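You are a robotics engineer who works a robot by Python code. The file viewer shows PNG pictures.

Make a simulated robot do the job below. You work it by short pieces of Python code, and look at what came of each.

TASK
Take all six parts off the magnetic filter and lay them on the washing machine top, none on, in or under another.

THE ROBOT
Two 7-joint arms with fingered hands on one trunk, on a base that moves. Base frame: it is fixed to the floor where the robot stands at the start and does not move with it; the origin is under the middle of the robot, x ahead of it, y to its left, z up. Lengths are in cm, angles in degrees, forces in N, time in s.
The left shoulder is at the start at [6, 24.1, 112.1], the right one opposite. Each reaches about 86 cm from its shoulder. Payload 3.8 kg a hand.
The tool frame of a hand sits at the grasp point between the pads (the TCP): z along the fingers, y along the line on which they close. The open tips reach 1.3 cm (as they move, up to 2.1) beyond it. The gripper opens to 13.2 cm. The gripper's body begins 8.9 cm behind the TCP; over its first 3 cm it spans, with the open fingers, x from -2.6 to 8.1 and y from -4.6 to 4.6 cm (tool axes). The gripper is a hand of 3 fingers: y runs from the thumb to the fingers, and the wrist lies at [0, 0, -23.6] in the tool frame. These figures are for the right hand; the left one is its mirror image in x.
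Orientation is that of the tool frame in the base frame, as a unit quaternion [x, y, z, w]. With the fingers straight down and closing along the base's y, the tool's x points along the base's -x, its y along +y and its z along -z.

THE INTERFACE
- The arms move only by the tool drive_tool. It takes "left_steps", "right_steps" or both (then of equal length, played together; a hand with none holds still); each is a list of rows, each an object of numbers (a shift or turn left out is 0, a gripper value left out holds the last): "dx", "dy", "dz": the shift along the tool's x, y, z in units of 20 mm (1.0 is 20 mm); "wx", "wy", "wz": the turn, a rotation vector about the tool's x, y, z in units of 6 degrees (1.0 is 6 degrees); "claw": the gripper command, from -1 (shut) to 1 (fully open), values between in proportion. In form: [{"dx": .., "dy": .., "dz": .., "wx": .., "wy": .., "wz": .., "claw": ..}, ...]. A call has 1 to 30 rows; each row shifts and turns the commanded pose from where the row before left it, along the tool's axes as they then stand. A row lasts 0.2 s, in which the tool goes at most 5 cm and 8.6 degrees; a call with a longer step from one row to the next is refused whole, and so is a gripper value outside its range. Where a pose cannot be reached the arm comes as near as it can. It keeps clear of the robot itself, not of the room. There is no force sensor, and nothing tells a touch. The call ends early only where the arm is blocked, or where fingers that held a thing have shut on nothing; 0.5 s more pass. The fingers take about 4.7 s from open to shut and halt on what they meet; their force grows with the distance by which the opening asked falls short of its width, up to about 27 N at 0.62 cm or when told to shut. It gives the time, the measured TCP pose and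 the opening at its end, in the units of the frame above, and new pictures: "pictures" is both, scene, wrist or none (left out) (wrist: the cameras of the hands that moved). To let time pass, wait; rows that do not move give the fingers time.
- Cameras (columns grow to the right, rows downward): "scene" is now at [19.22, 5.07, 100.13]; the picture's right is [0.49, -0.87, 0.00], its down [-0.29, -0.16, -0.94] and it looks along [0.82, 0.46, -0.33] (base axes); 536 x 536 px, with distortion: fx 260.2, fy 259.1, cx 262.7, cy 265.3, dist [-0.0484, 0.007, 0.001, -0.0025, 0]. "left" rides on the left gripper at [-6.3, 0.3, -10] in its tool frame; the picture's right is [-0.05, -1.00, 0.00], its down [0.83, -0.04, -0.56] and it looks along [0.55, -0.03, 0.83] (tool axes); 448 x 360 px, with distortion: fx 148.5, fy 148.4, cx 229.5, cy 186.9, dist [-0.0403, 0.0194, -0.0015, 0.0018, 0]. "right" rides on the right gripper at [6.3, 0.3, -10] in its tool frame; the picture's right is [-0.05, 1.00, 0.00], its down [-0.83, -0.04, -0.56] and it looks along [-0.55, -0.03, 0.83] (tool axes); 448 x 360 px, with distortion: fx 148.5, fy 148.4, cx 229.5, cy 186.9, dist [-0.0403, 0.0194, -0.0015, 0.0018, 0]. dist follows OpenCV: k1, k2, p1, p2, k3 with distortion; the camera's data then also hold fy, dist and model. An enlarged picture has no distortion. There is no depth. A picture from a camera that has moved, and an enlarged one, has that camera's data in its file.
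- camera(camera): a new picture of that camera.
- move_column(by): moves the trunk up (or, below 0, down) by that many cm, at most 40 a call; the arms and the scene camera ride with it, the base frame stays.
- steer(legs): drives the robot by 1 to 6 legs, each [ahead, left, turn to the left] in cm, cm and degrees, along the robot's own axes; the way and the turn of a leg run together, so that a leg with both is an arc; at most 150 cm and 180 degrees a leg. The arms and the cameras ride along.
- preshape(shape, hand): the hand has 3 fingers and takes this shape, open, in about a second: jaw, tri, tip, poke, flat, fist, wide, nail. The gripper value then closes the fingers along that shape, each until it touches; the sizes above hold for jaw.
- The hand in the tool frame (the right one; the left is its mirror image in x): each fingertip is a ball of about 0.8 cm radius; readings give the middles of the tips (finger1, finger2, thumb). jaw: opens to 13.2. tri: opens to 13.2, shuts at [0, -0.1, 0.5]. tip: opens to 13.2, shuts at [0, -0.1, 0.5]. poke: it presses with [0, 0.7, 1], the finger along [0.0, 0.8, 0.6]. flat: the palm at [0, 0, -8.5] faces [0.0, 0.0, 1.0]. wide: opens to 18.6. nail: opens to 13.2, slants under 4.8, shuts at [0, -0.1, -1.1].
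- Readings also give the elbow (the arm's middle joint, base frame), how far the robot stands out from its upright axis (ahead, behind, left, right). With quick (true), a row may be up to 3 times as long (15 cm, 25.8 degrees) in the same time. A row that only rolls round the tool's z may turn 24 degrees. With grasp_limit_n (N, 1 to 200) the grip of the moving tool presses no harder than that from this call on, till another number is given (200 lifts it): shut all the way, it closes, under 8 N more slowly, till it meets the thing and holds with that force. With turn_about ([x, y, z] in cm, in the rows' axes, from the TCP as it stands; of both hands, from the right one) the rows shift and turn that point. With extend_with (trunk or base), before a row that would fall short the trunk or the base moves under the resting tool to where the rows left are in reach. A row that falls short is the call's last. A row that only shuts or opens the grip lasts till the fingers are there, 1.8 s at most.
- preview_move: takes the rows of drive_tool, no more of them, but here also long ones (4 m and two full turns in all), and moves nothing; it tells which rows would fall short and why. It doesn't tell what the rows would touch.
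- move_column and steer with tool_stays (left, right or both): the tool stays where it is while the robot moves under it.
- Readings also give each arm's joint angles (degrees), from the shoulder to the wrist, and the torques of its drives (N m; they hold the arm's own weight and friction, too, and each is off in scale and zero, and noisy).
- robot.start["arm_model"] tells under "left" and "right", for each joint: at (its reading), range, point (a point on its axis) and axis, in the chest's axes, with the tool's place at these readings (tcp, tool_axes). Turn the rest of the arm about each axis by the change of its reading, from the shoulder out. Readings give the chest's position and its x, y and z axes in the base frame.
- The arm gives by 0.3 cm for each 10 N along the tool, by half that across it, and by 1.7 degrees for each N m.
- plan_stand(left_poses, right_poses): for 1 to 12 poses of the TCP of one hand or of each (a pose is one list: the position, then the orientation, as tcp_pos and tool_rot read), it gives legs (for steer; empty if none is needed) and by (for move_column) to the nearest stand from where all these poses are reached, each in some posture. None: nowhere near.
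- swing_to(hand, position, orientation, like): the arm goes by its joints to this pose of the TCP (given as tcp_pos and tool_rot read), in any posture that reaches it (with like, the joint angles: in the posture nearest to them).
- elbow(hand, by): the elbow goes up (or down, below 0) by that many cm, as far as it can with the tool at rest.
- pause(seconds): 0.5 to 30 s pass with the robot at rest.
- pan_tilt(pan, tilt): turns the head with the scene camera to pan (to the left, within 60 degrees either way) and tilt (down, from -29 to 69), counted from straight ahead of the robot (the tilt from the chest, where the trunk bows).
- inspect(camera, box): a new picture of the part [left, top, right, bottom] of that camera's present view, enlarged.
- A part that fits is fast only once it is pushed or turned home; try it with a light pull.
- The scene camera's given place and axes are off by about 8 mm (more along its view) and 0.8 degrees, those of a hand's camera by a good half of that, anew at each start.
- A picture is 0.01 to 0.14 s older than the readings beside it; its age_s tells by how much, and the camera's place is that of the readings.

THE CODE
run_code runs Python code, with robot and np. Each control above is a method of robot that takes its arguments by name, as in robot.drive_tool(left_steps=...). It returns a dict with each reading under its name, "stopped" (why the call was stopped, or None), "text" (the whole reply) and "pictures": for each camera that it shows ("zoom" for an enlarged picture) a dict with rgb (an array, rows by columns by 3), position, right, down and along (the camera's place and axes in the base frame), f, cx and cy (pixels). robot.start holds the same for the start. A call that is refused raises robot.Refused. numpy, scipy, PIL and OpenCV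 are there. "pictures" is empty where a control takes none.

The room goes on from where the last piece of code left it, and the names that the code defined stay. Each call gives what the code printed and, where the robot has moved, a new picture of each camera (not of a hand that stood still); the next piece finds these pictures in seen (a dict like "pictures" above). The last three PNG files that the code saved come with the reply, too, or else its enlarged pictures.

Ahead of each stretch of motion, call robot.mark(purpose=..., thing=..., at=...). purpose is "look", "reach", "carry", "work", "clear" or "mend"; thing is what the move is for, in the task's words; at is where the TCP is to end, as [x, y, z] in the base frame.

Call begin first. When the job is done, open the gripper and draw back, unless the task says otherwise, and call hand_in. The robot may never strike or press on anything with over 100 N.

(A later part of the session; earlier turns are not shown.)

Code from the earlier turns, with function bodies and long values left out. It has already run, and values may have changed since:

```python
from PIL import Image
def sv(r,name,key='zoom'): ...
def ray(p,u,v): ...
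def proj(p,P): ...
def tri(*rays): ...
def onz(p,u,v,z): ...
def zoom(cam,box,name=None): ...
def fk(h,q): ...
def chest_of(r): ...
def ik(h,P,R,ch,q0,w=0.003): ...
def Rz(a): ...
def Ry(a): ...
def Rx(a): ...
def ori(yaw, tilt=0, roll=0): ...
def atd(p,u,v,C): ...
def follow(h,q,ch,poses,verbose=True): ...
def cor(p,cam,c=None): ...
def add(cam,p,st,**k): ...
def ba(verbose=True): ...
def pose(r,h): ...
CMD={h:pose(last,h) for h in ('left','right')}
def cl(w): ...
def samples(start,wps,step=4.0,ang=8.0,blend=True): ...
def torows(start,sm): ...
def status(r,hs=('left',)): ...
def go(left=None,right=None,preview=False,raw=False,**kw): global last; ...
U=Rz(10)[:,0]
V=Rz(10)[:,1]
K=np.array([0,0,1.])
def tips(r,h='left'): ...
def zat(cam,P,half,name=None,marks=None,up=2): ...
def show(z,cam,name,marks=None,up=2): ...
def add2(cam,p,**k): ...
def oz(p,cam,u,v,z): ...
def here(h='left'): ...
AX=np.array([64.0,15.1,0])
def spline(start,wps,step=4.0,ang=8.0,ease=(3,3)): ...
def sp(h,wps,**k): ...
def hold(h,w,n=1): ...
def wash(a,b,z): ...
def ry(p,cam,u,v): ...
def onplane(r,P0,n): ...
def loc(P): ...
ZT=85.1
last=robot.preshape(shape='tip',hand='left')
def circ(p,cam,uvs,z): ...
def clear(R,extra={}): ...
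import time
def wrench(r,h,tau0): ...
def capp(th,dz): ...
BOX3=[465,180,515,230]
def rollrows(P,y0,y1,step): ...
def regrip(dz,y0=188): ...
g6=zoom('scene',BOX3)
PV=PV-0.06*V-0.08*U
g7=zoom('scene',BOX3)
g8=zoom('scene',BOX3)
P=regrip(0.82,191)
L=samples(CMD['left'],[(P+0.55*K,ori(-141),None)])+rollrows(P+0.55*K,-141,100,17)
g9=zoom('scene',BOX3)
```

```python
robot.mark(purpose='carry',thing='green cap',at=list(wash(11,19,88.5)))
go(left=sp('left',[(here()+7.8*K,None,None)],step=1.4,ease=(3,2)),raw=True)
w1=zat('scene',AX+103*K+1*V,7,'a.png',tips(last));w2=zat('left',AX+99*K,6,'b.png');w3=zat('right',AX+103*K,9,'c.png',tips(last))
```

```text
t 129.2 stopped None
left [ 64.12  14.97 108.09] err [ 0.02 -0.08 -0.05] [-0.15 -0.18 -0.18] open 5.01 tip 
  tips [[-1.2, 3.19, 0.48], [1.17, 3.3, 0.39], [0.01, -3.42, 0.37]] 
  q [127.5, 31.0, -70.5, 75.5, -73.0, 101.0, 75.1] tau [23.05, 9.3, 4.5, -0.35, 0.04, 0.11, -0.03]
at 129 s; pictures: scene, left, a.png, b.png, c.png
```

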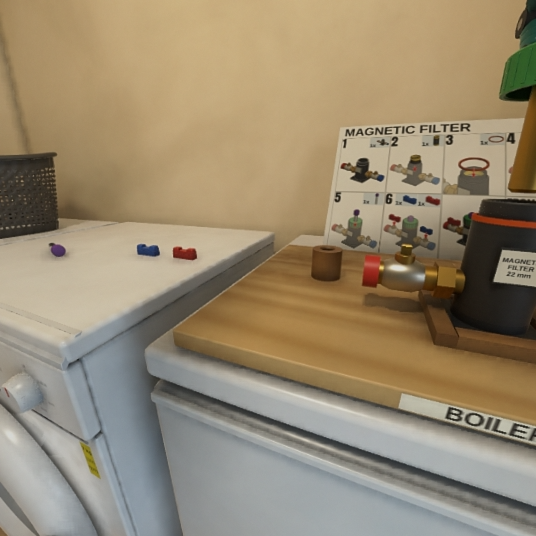

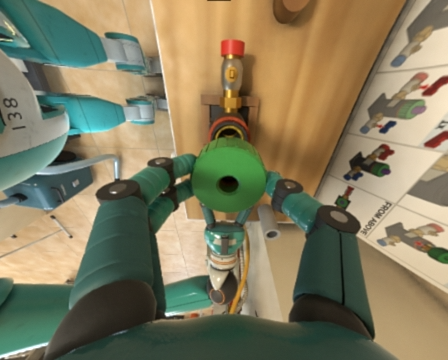

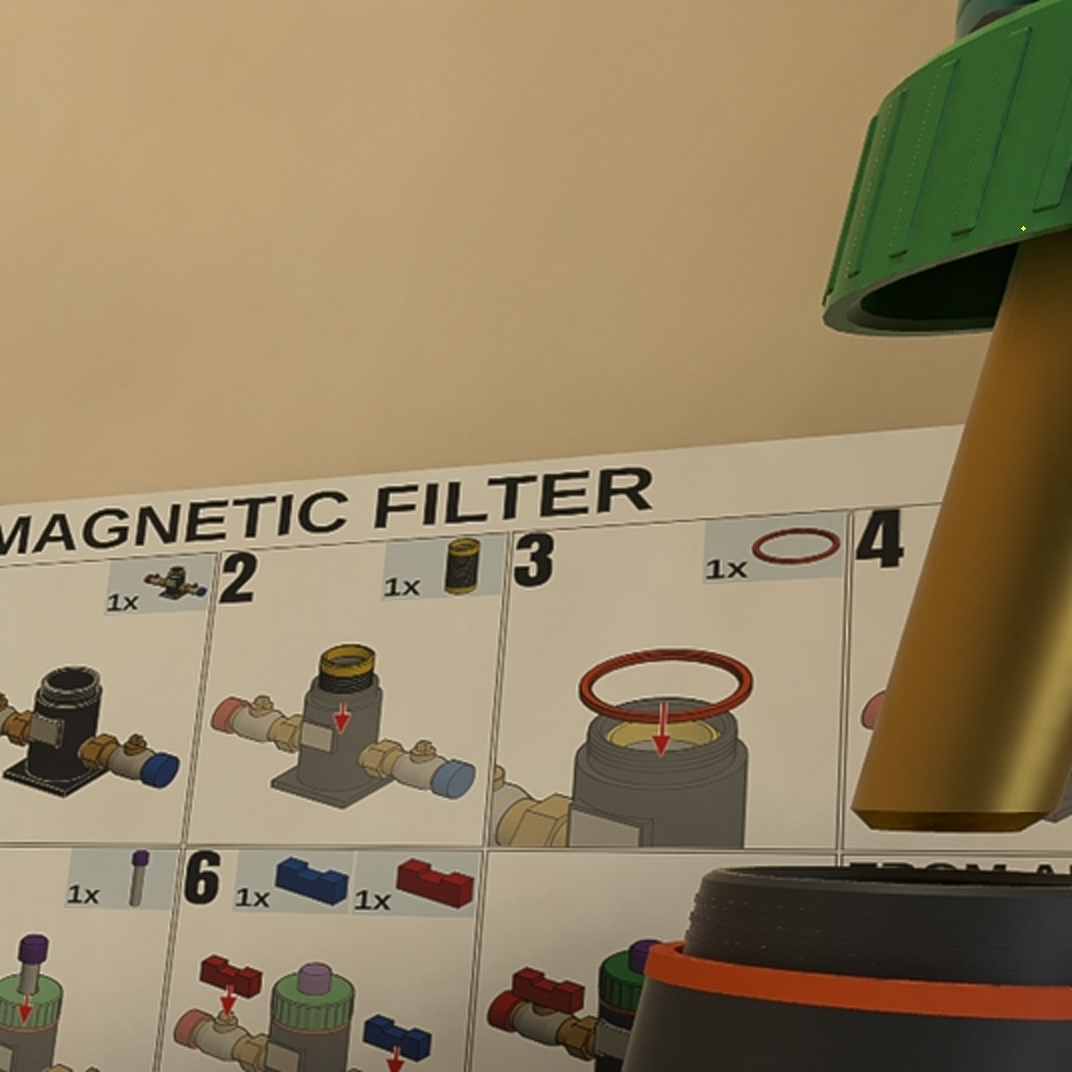

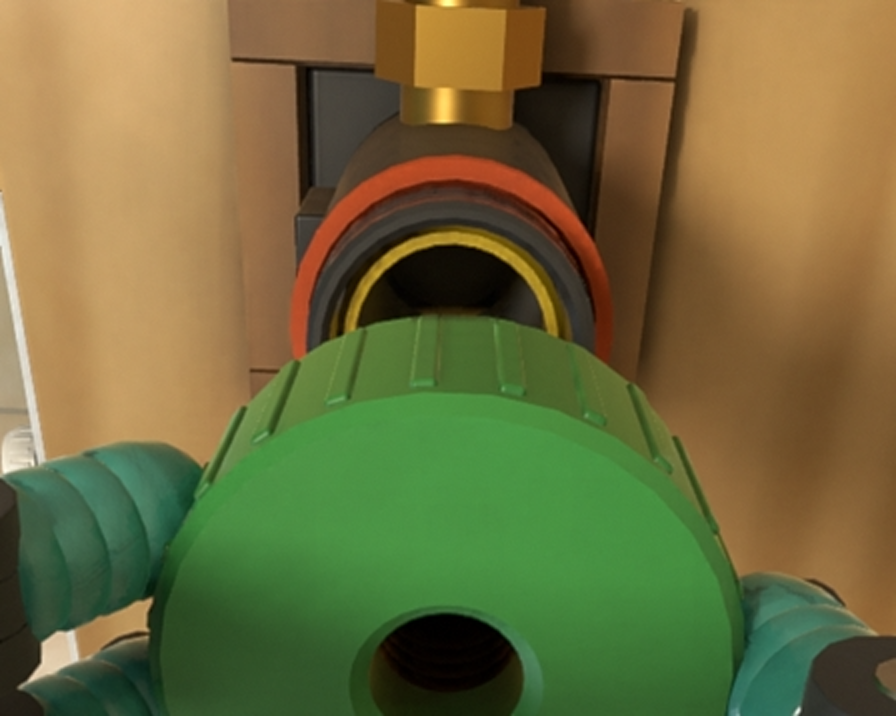

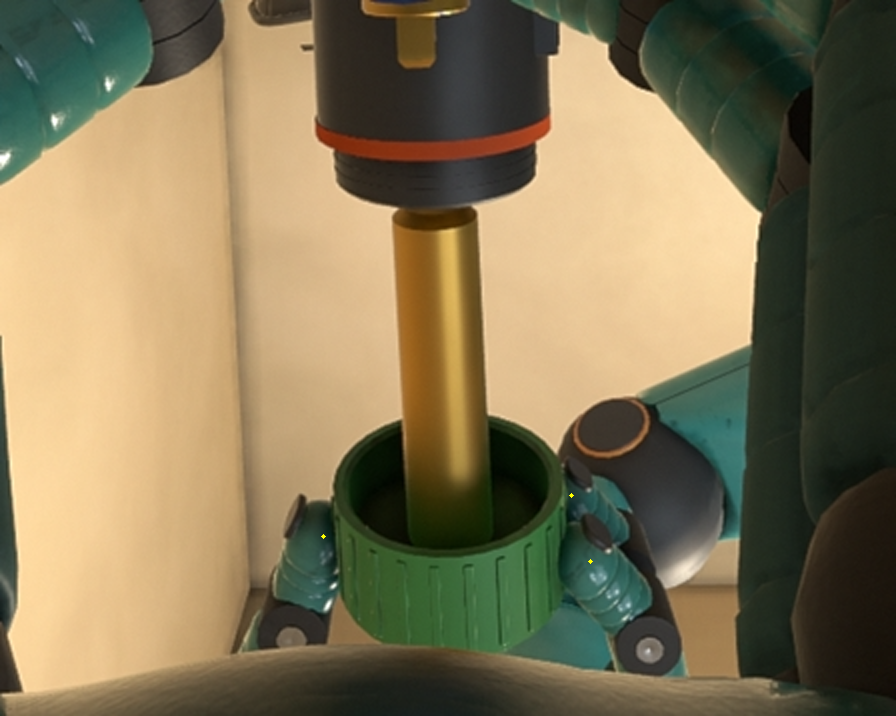

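```python
tipP,e=tri(ry(w1,'scene',955,826),ry(w3,'right',434,217));print(loc(tipP),e)
Pc,Rc=CMD['left'];tipT=Rc.T@(tipP-Pc);print(tipT)
RL=ori(85,75.5);print(clear(RL,{'tube':(tipT-[0,0,.15],1.02),'rim':([0,0,1.85],2.86)}))
PL=wash(13,19.5,ZT+3.3)
L=sp('left',[(here()+1.2*K,None,None),(here()+9*V-1.5*U+1.0*K,ori(98,12),None),(PL-6*V+8*K,ori(87,66),None),(PL+2*K,RL,None)],step=3.6,ang=7,ease=(2,3))
go(left=L,raw=True,preview=True)
go(left=L,raw=True)
Pc,Rc=pose(last,'left');mk=np.vstack([tips(last),Pc+Rc@tipT])
w1=zat('scene',here(),9,'a.png',mk);w2=zat('left',Pc+Rc@tipT*.4,8,'b.png',mk)
```

```text
[ 0.35 -0.35 99.2 ] [0.11, 0.11]
[ 0.28 -0.26  8.94]
{'f1': 0.21, 'f2': -2.15, 'th': -0.94, 'f2d': -1.96, 'f2m': -1.38, 'thd': -0.7, 'thm': -0.15, 'box': -2.02, 'palm': -0.22, 'wrist': 0.91, 'tube': -3.5, 'rim': -3.32}
20 rows every row is in reach
left fingertips at the last pose, as now bent (base frame): [[48.1, 71.0, 91.4], [47.9, 70.4, 89.1], [54.6, 70.0, 90.3]]
t 133.6 stopped None
left [51.19 69.92 90.37] err [-0.23 -0.04 -0.03] [0.3  0.01 0.2 ] open 5.01 tip 
  tips [[-1.2, 3.19, 0.48], [1.17, 3.3, 0.39], [0.01, -3.42, 0.37]] 
  q [119.8, 67.4, -141.6, 119.0, -133.0, 104.5, 72.9] tau [17.68, 4.2, 2.36, 0.39, -0.21, 0.88, -0.09]
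at 134 s; pictures: scene, left, a.png, b.png
```

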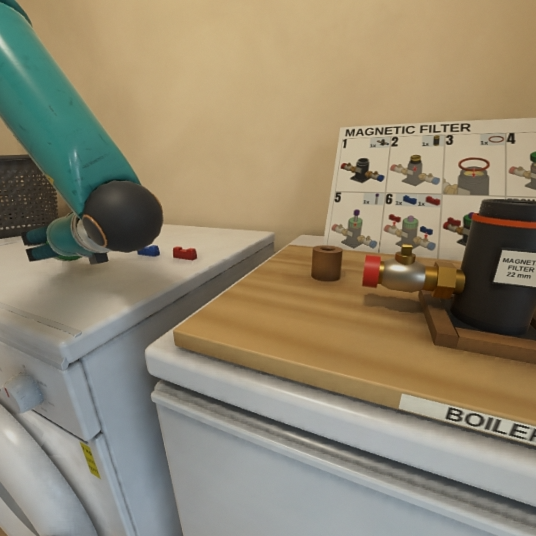

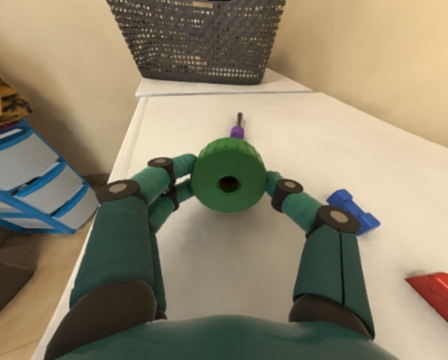

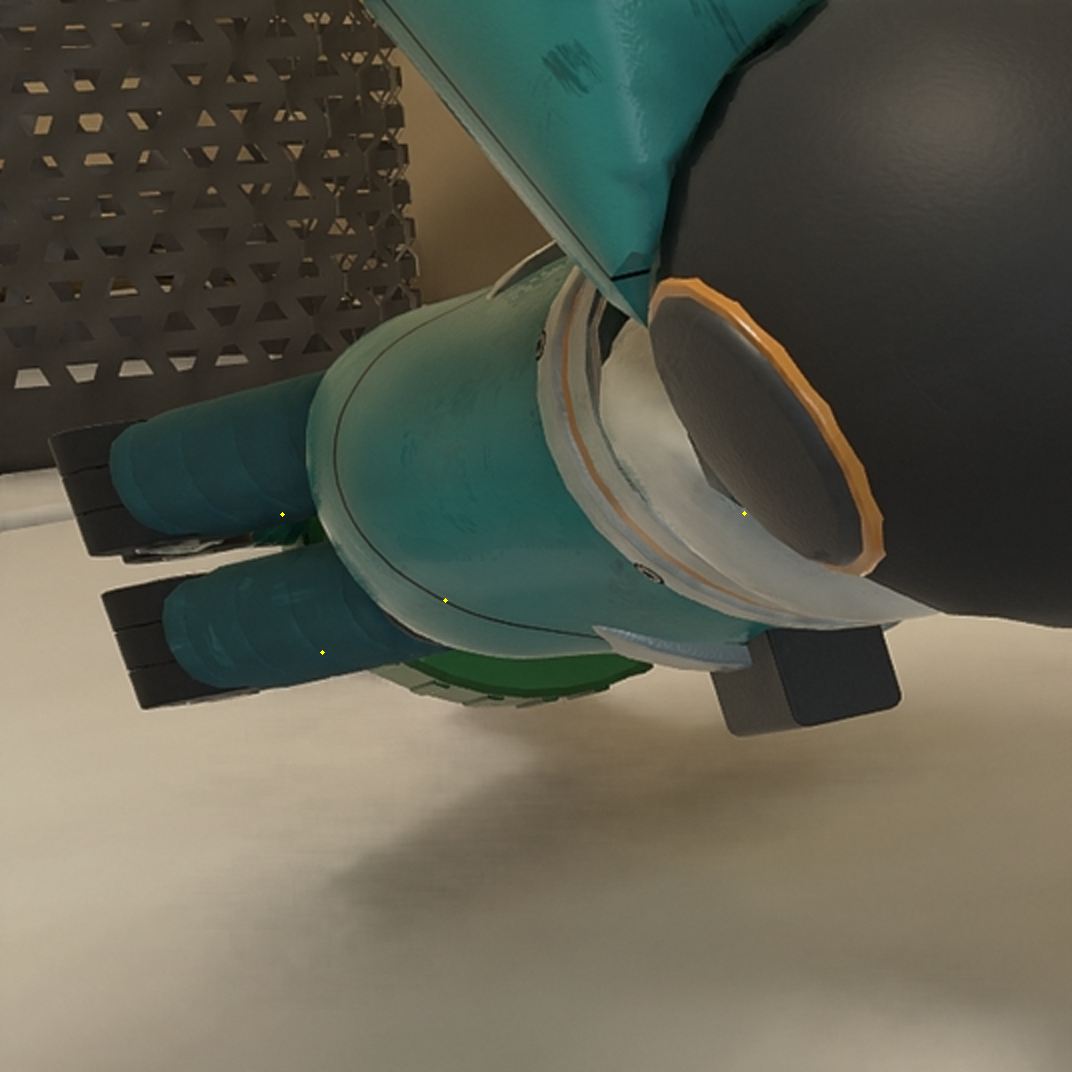

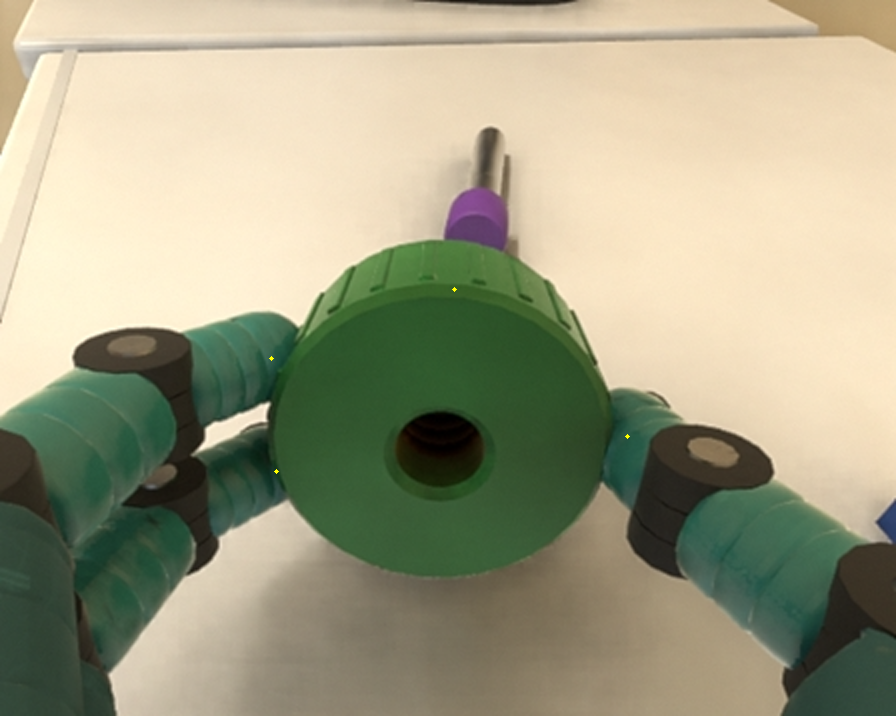

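```python
RL=ori(85,76.5)
go(left=[(PL+0.6*K,RL,None,0.8),(PL-0.15*K,None,None,0.25)])
w1=zat('scene',here(),9,'a.png');w2=zat('left',Pc+Rc@tipT*.4,8,'b.png')
```

```text
t 134.7 stopped None
left [51.14 69.85 88.34] err [-0.28 -0.11  0.09] [-0.12 -0.06  0.1 ] open 5.01 tip 
  tips [[-1.2, 3.19, 0.48], [1.17, 3.3, 0.39], [0.01, -3.42, 0.37]] 
  q [115.8, 64.9, -140.7, 116.4, -133.3, 104.4, 75.3] tau [15.27, 3.6, 2.1, 0.18, -0.18, 0.42, -0.03]
at 135 s; pictures: scene, left, a.png, b.png
```

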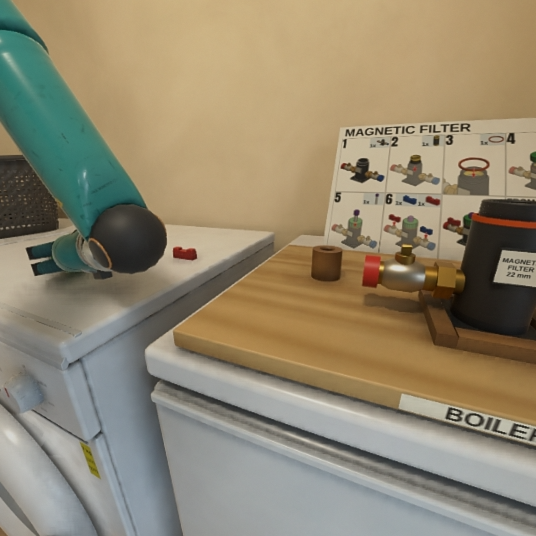

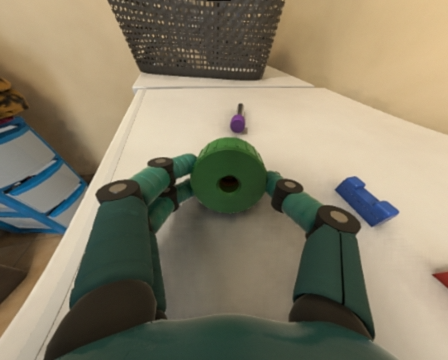

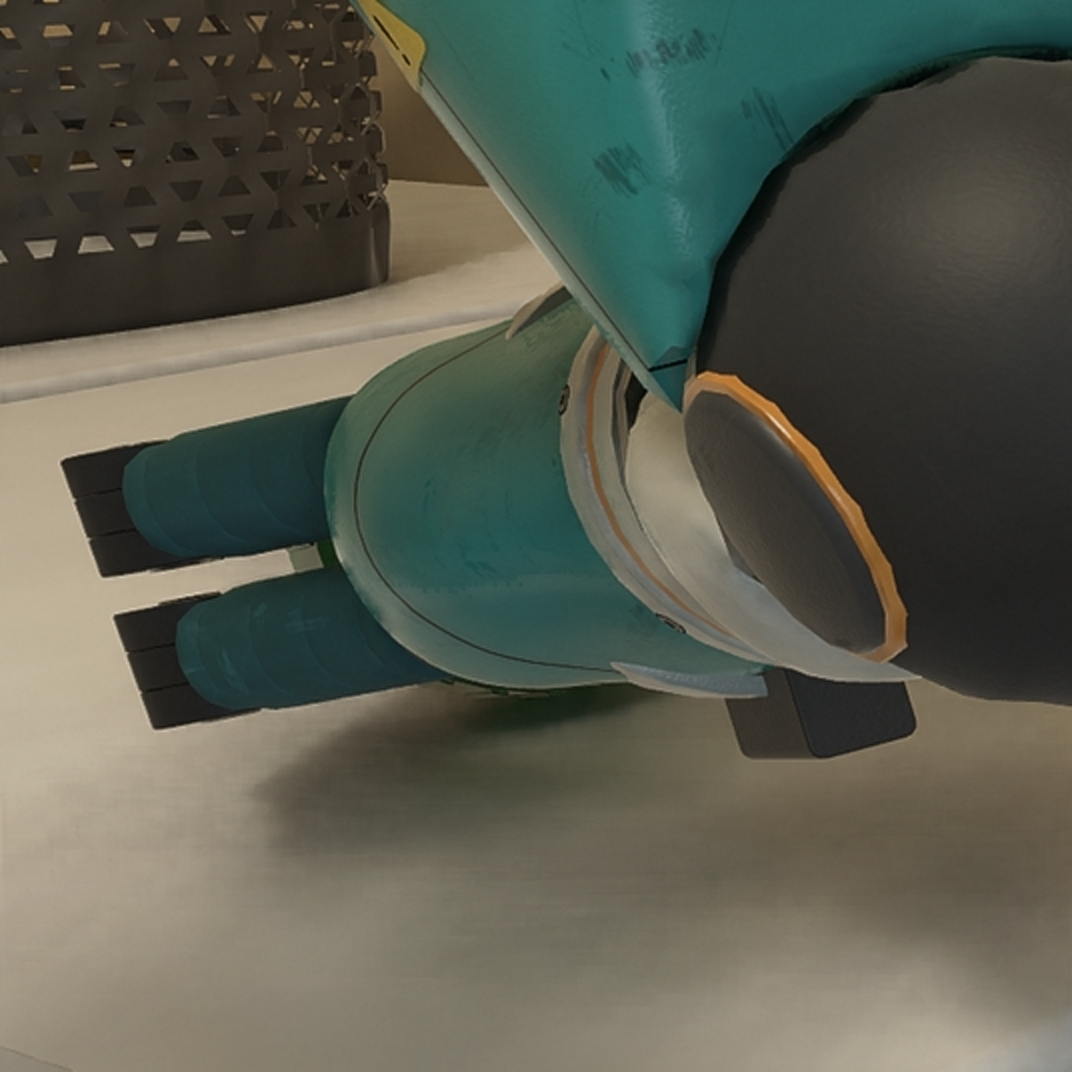

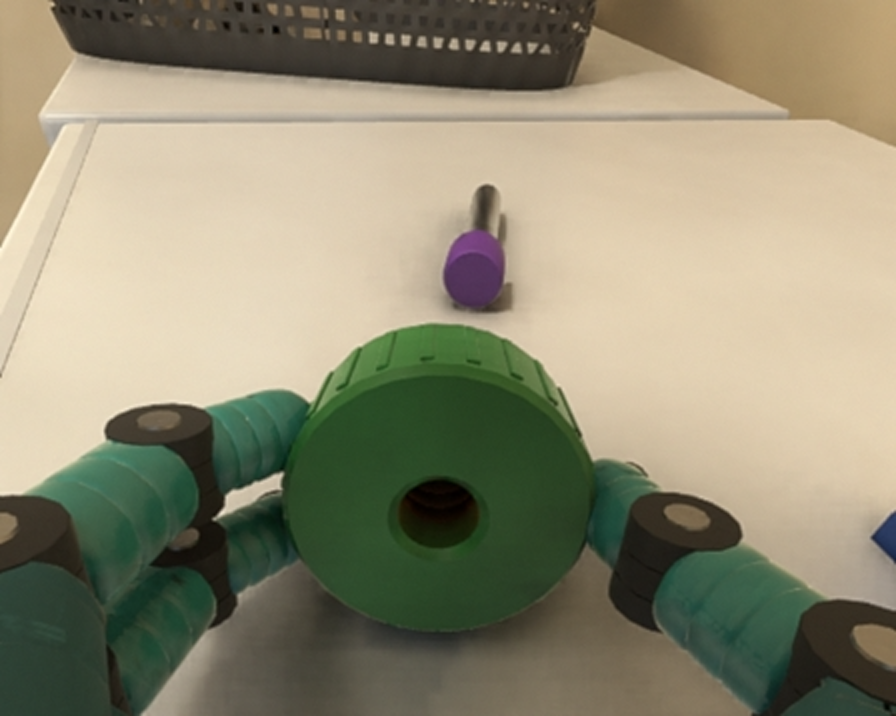

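```python
robot.mark(purpose='clear',thing='green cap',at=list(here()-3.5*RL[:,2]+1*K))
P=here()
go(left=[(P,None,5.8),(P,None,6.8)])
w2=zat('left',Pc+Rc@tipT*.4,8,'b.png');time.sleep(1.5);w2=zat('left',Pc+Rc@tipT*.4,8,'c.png')
```

```text
t 136.0 stopped None
left [51.11 69.92 88.23] err [-0.31 -0.04 -0.02] [-0.18  0.04  0.38] open 6.82 tip 
  tips [[-1.3, 4.1, 0.61], [1.22, 4.17, 0.48], [-0.03, -4.46, 0.42]] 
  q [115.7, 64.9, -140.8, 116.4, -133.4, 104.3, 75.3] tau [17.01, 4.89, 2.34, 0.49, -0.15, 0.72, -0.09]
at 136 s; pictures: scene, left, b.png, c.png
```

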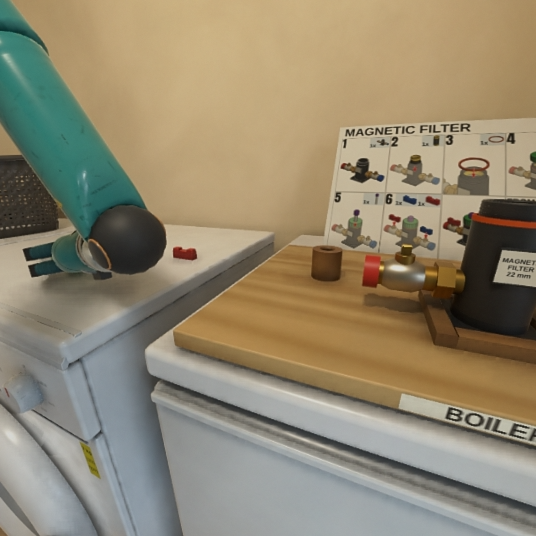

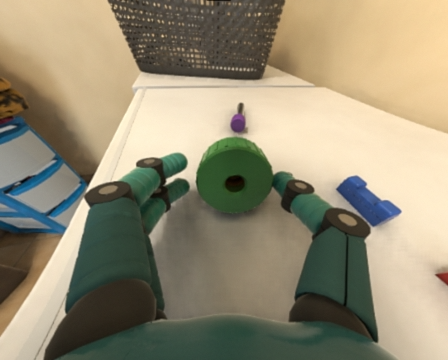

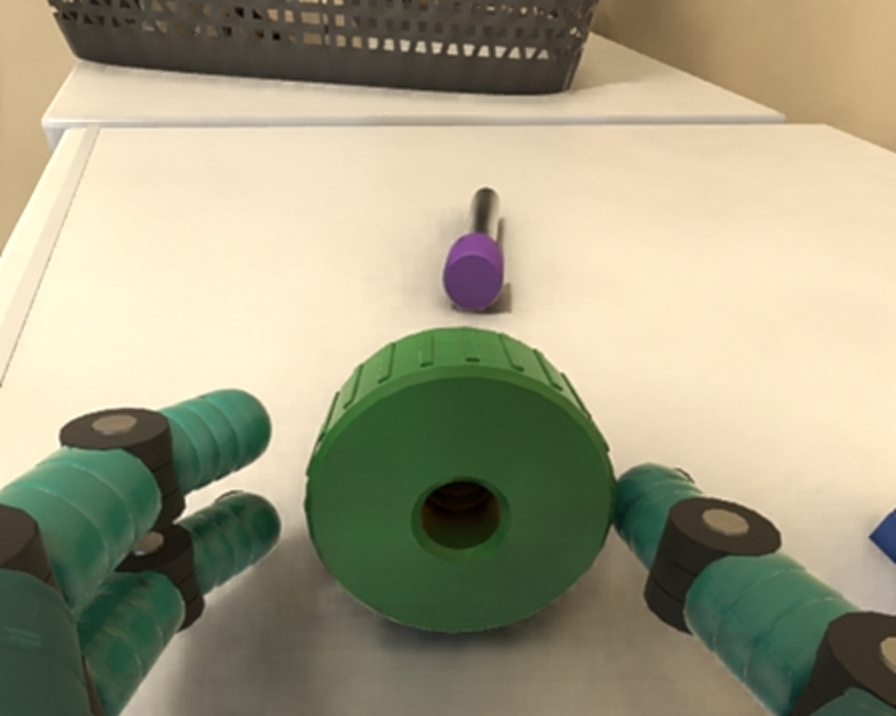

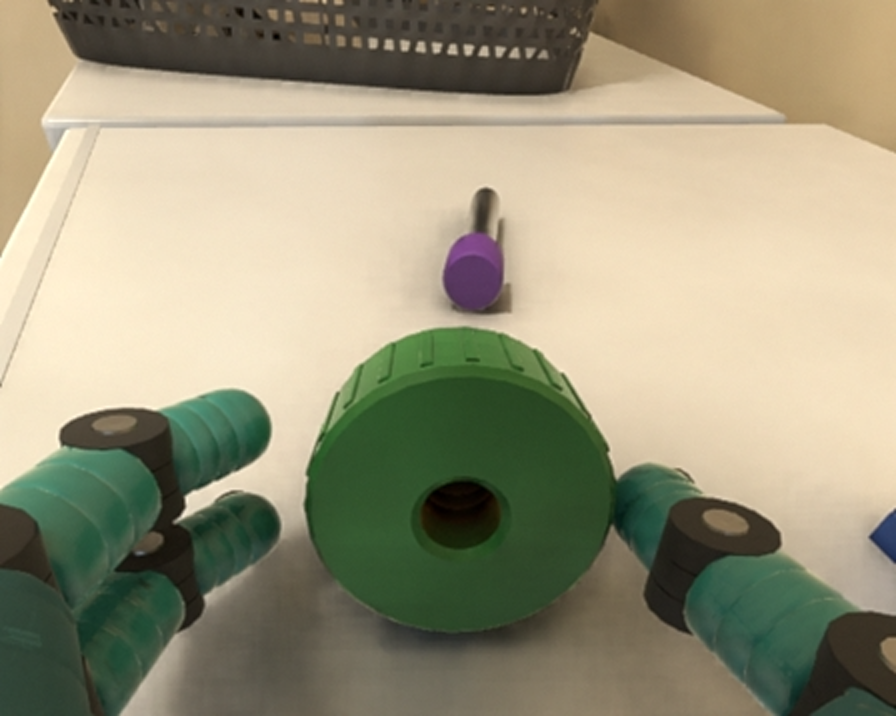

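```python
go(left=[(P,None,8.0),(P-3.2*RL[:,2]+1.0*K,None,None,1.1)])
w2=zat('left',Pc+Rc@tipT*.2,8,'b.png');time.sleep(1.5);w2=zat('left',Pc+Rc@tipT*.2,8,'c.png')
```

```text
t 137.7 stopped None
left [50.99 66.79 89.9 ] err [-0.16 -0.07 -0.1 ] [-0.18  0.01  0.15] open 8.01 tip 
  tips [[-1.18, 4.78, 0.56], [1.18, 4.87, 0.47], [0.0, -4.94, 0.41]] 
  q [117.2, 62.9, -138.5, 120.2, -129.2, 108.5, 77.0] tau [16.75, 3.62, 2.13, 0.49, -0.07, 0.67, -0.03]
at 138 s; pictures: scene, left, b.png, c.png
```

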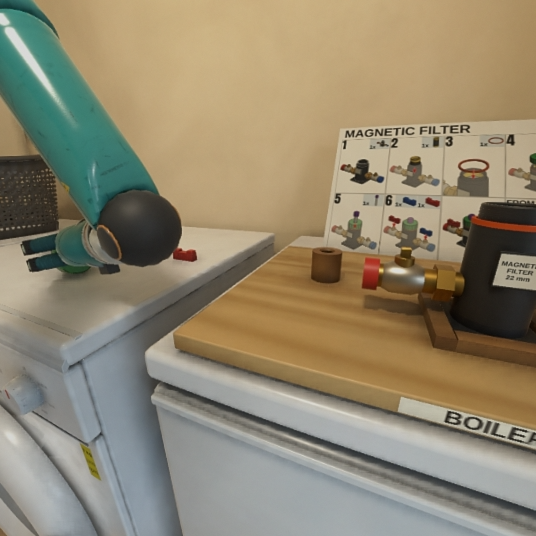

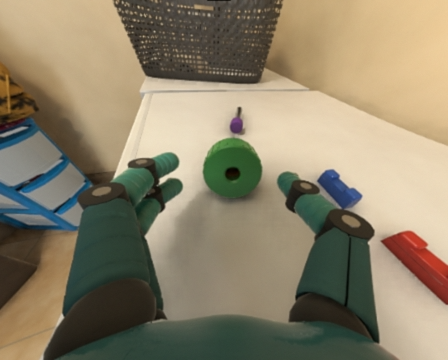

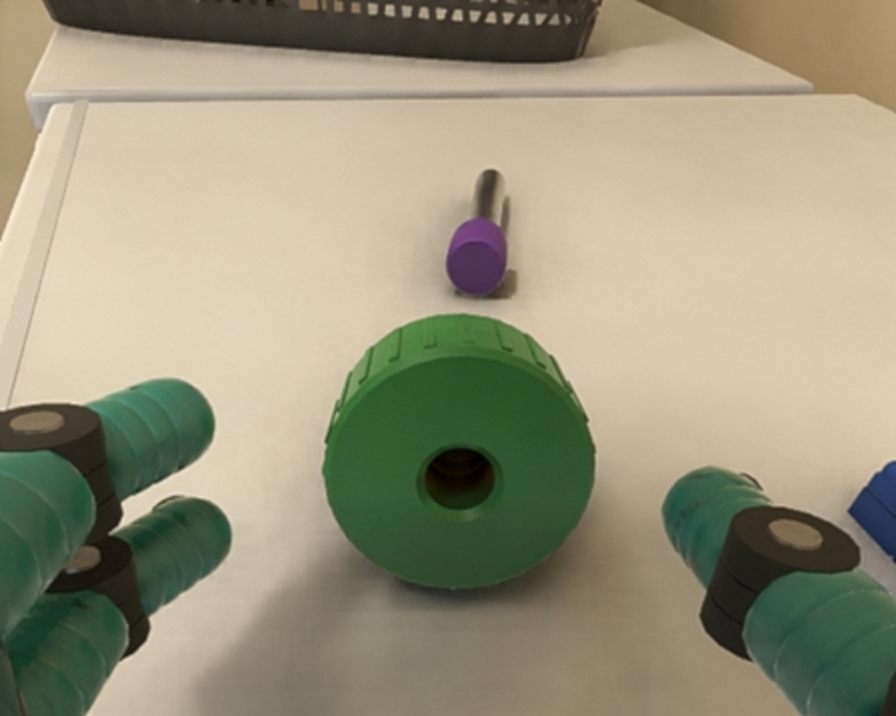

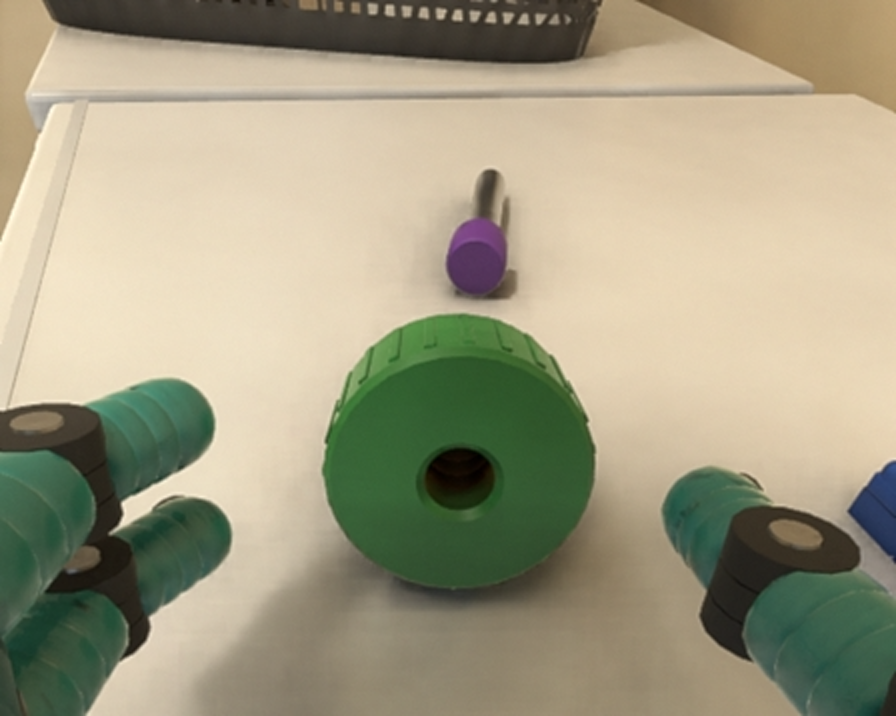

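```python
AX3=np.r_[PV[:2],0];print(AX3)
PR=AX3+97.5*K
L=sp('left',[(here()-4*V+2*U+6*K,ori(88,58),7.6),(PR+12*V+5*K,ori(100,5),None),(PR+3.2*K,ori(100),None)],step=4,ease=(2,2.5))
go(left=L,raw=True,preview=True)
robot.mark(purpose='reach',thing='red seal ring',at=list(PR))
go(left=L,raw=True)
pw=zoom('scene',[20,200,220,300],'w.png')
last=robot.pan_tilt(pan=13,tilt=19)
w1=zat('scene',AX+99*K,5.5,'a.png',tips(last));w2=zat('left',AX+98*K,4,'b.png',np.vstack([tips(last),AX3+98.3*K]));w3=zat('right',AX+99*K,6,'c.png',tips(last))
```

```text
[64.1  15.05  0.  ]
17 rows every row is in reach
left fingertips at the last pose, as now bent (base frame): [[59.1, 15.4, 100.1], [59.5, 13.0, 100.2], [68.9, 15.9, 100.3]]
t 141.6 stopped None
left [ 63.93  15.02 100.51] err [-0.17 -0.03 -0.19] [ 0.09 -0.07  0.3 ] open 7.61 tip 
  tips [[-1.25, 4.5, 0.61], [1.16, 4.65, 0.52], [-0.05, -4.66, 0.38]] 
  q [134.5, 32.6, -94.0, 82.1, -62.1, 80.6, 73.2] tau [21.32, 8.93, 4.33, -1.22, -0.05, 0.01, -0.03]
at 143 s; pictures: scene, left, a.png, b.png, c.png
```

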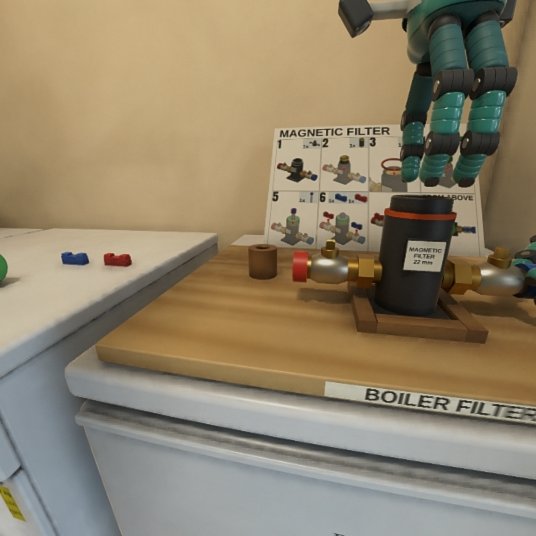

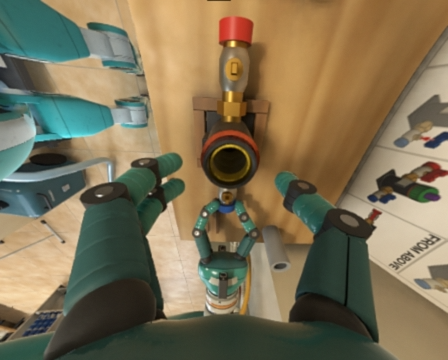

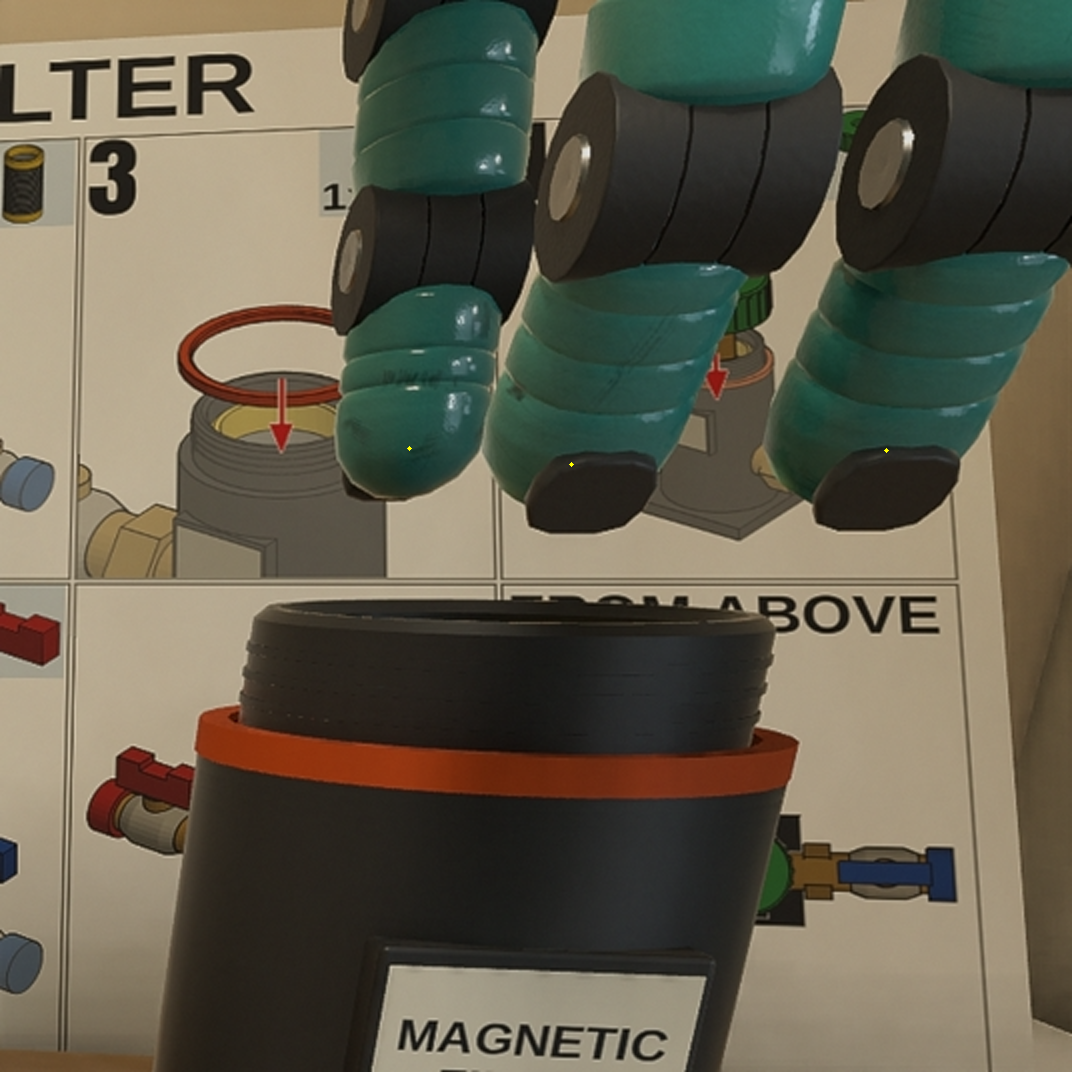

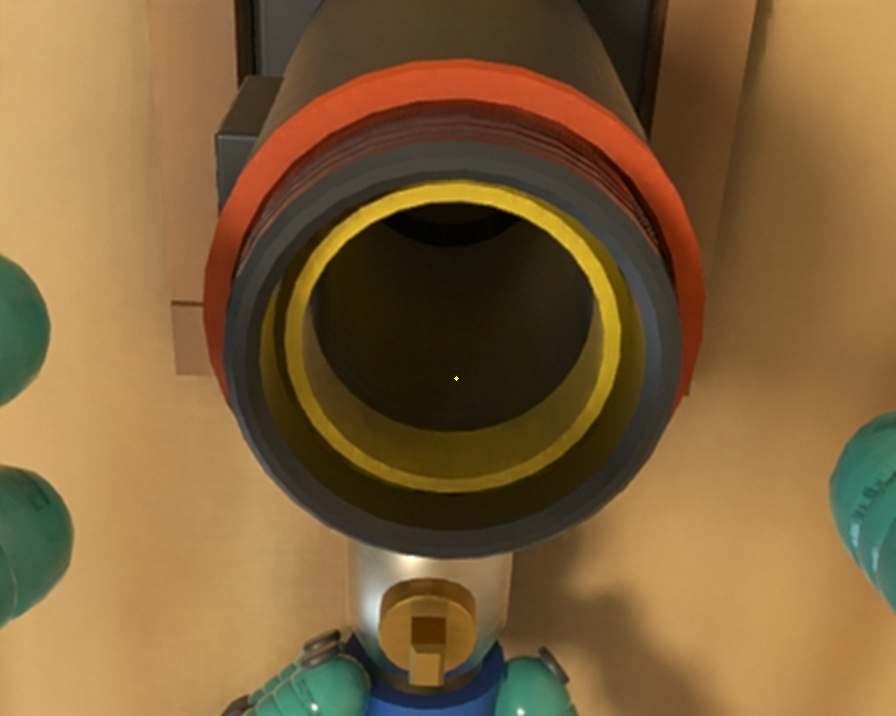

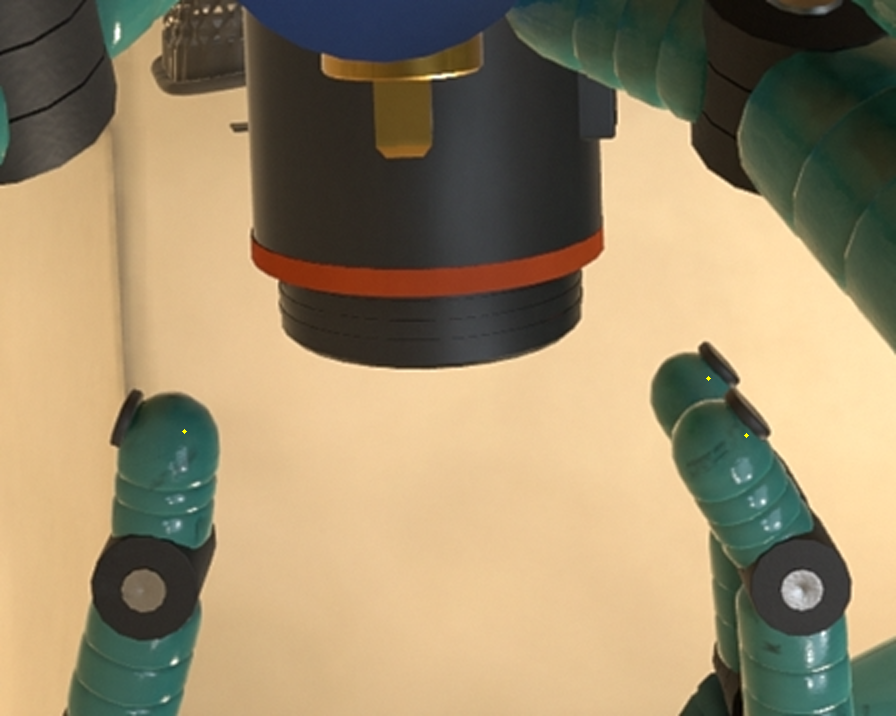

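```python
s1,s2=w1,w2
def oncyl(r,C,rad):
    o,d=r;a=d[:2]@d[:2];m=o[:2]-C[:2];b=m@d[:2];c=m@m-rad**2
    return o+d*(-b-np.sqrt(b*b-a*c))/a
print('ring top',oncyl(ry(s1,'scene',495,754),AX3,2.9)[2],'ring bot',oncyl(ry(s1,'scene',490,795),AX3,2.9)[2],'neck top',oncyl(ry(s1,'scene',512,622),AX3,2.3)[2])
T=tips(last);print(T[:,2],[onplane(ry(s1,'scene',*q),t,U)[2] for q,t in zip([(583,428),(868,420),(413,426)],T)])
print('ring',circ(s2,'left',[(460,66),(204,305),(705,305),(270,145),(640,150)],97.1))
print('neck out',circ(s2,'left',[(460,142),(223,345),(683,350),(450,557),(290,495),(615,495)],98.25))
print('neck in',circ(s2,'left',[(260,350),(645,355),(450,528),(315,475),(590,475),(455,181)],98.2))
for z in (97.8,97.5,97.2):
    print(z,'str out',circ(s2,'left',[(285,335),(621,335),(452,492),(335,447),(572,445),(335,222),(574,225)],z),'in',circ(s2,'left',[(303,335),(604,335),(452,478),(455,202)],z))
for z in (97,96.5,96): print(z,'band low',circ(s2,'left',[(313,305),(594,300),(455,432),(355,395),(555,393)],z))
```

```text
ring top 97.0976705436661 ring bot 96.67482412614972 neck top 98.39042425974061
[ 99.94 100.03 100.19] [np.float64(100.25370702107949), np.float64(100.282726659823), np.float64(100.45434174394826)]
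ring (array([0.07, 0.  ]), 2.95)
neck out (array([0.05, 0.  ]), 2.53)
neck in (array([ 0.05, -0.01]), 2.13)
97.8 str out (array([0.05, 0.07]), 1.92) in (array([0.06, 0.04]), 1.71)
97.5 str out (array([ 0.06, -0.06]), 1.96) in (array([ 0.07, -0.09]), 1.75)
97.2 str out (array([ 0.07, -0.2 ]), 2.01) in (array([ 0.08, -0.23]), 1.79)
97 band low (array([0.05, 0.19]), 1.67)
96.5 band low (array([ 0.07, -0.02]), 1.73)
96 band low (array([ 0.08, -0.23]), 1.78)
at 143 s; pictures: none, as the robot has not moved
```

```python
PR=AX3+97.52*K+0.03*V
go(left=[(PR,None,6.8,1.1)])
go(left=[(PR,None,0)],grasp_limit_n=8)
w3=zat('right',AX+97*K,6,'c.png',tips(last));w1=zat('scene',AX+98*K,5.5,'a.png',tips(last))
robot.mark(purpose='work',thing='red seal ring',at=list(PR+3*K))
go(left=[(PR+0.75*K,None,None,0.25)])
w3=zat('right',AX+97*K,6,'b.png',tips(last))
```

```text
t 143.7 stopped None
left [63.93 15.14 97.47] err [-0.17  0.06 -0.05] [ 0.09 -0.07  0.3 ] open 6.68 tip 
  tips [[-1.18, 4.17, 0.48], [1.2, 4.09, 0.6], [-0.03, -4.31, 0.46]] 
  q [132.7, 31.9, -96.6, 83.8, -63.4, 76.5, 74.0] tau [21.44, 7.93, 4.31, -1.06, -0.05, -0.02, -0.03]
t 145.0 stopped None
left [63.96 15.14 97.51] err [-0.14  0.06 -0.01] [ 0.1  -0.24  0.3 ] open 5.2 tip 
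  tips [[-1.11, 3.47, 0.47], [1.26, 3.41, 0.53], [0.09, -3.47, 0.44]] 
  q [132.7, 31.9, -96.6, 83.8, -63.4, 76.5, 74.0] tau [21.67, 8.34, 3.98, -1.15, 0.11, 0.09, -0.06]
t 146.0 stopped None
left [64.02 15.1  98.27] err [-0.08  0.02  0.  ] [ 0.09 -0.07  0.3 ] open 5.18 tip 
  tips [[-1.11, 3.47, 0.47], [1.26, 3.41, 0.53], [0.09, -3.47, 0.44]] 
  q [133.2, 32.2, -96.2, 83.6, -62.9, 77.2, 73.7] tau [22.63, 8.68, 4.28, -1.51, 0.15, 0.17, -0.13]
at 146 s; pictures: scene, left, c.png, a.png, b.png
```

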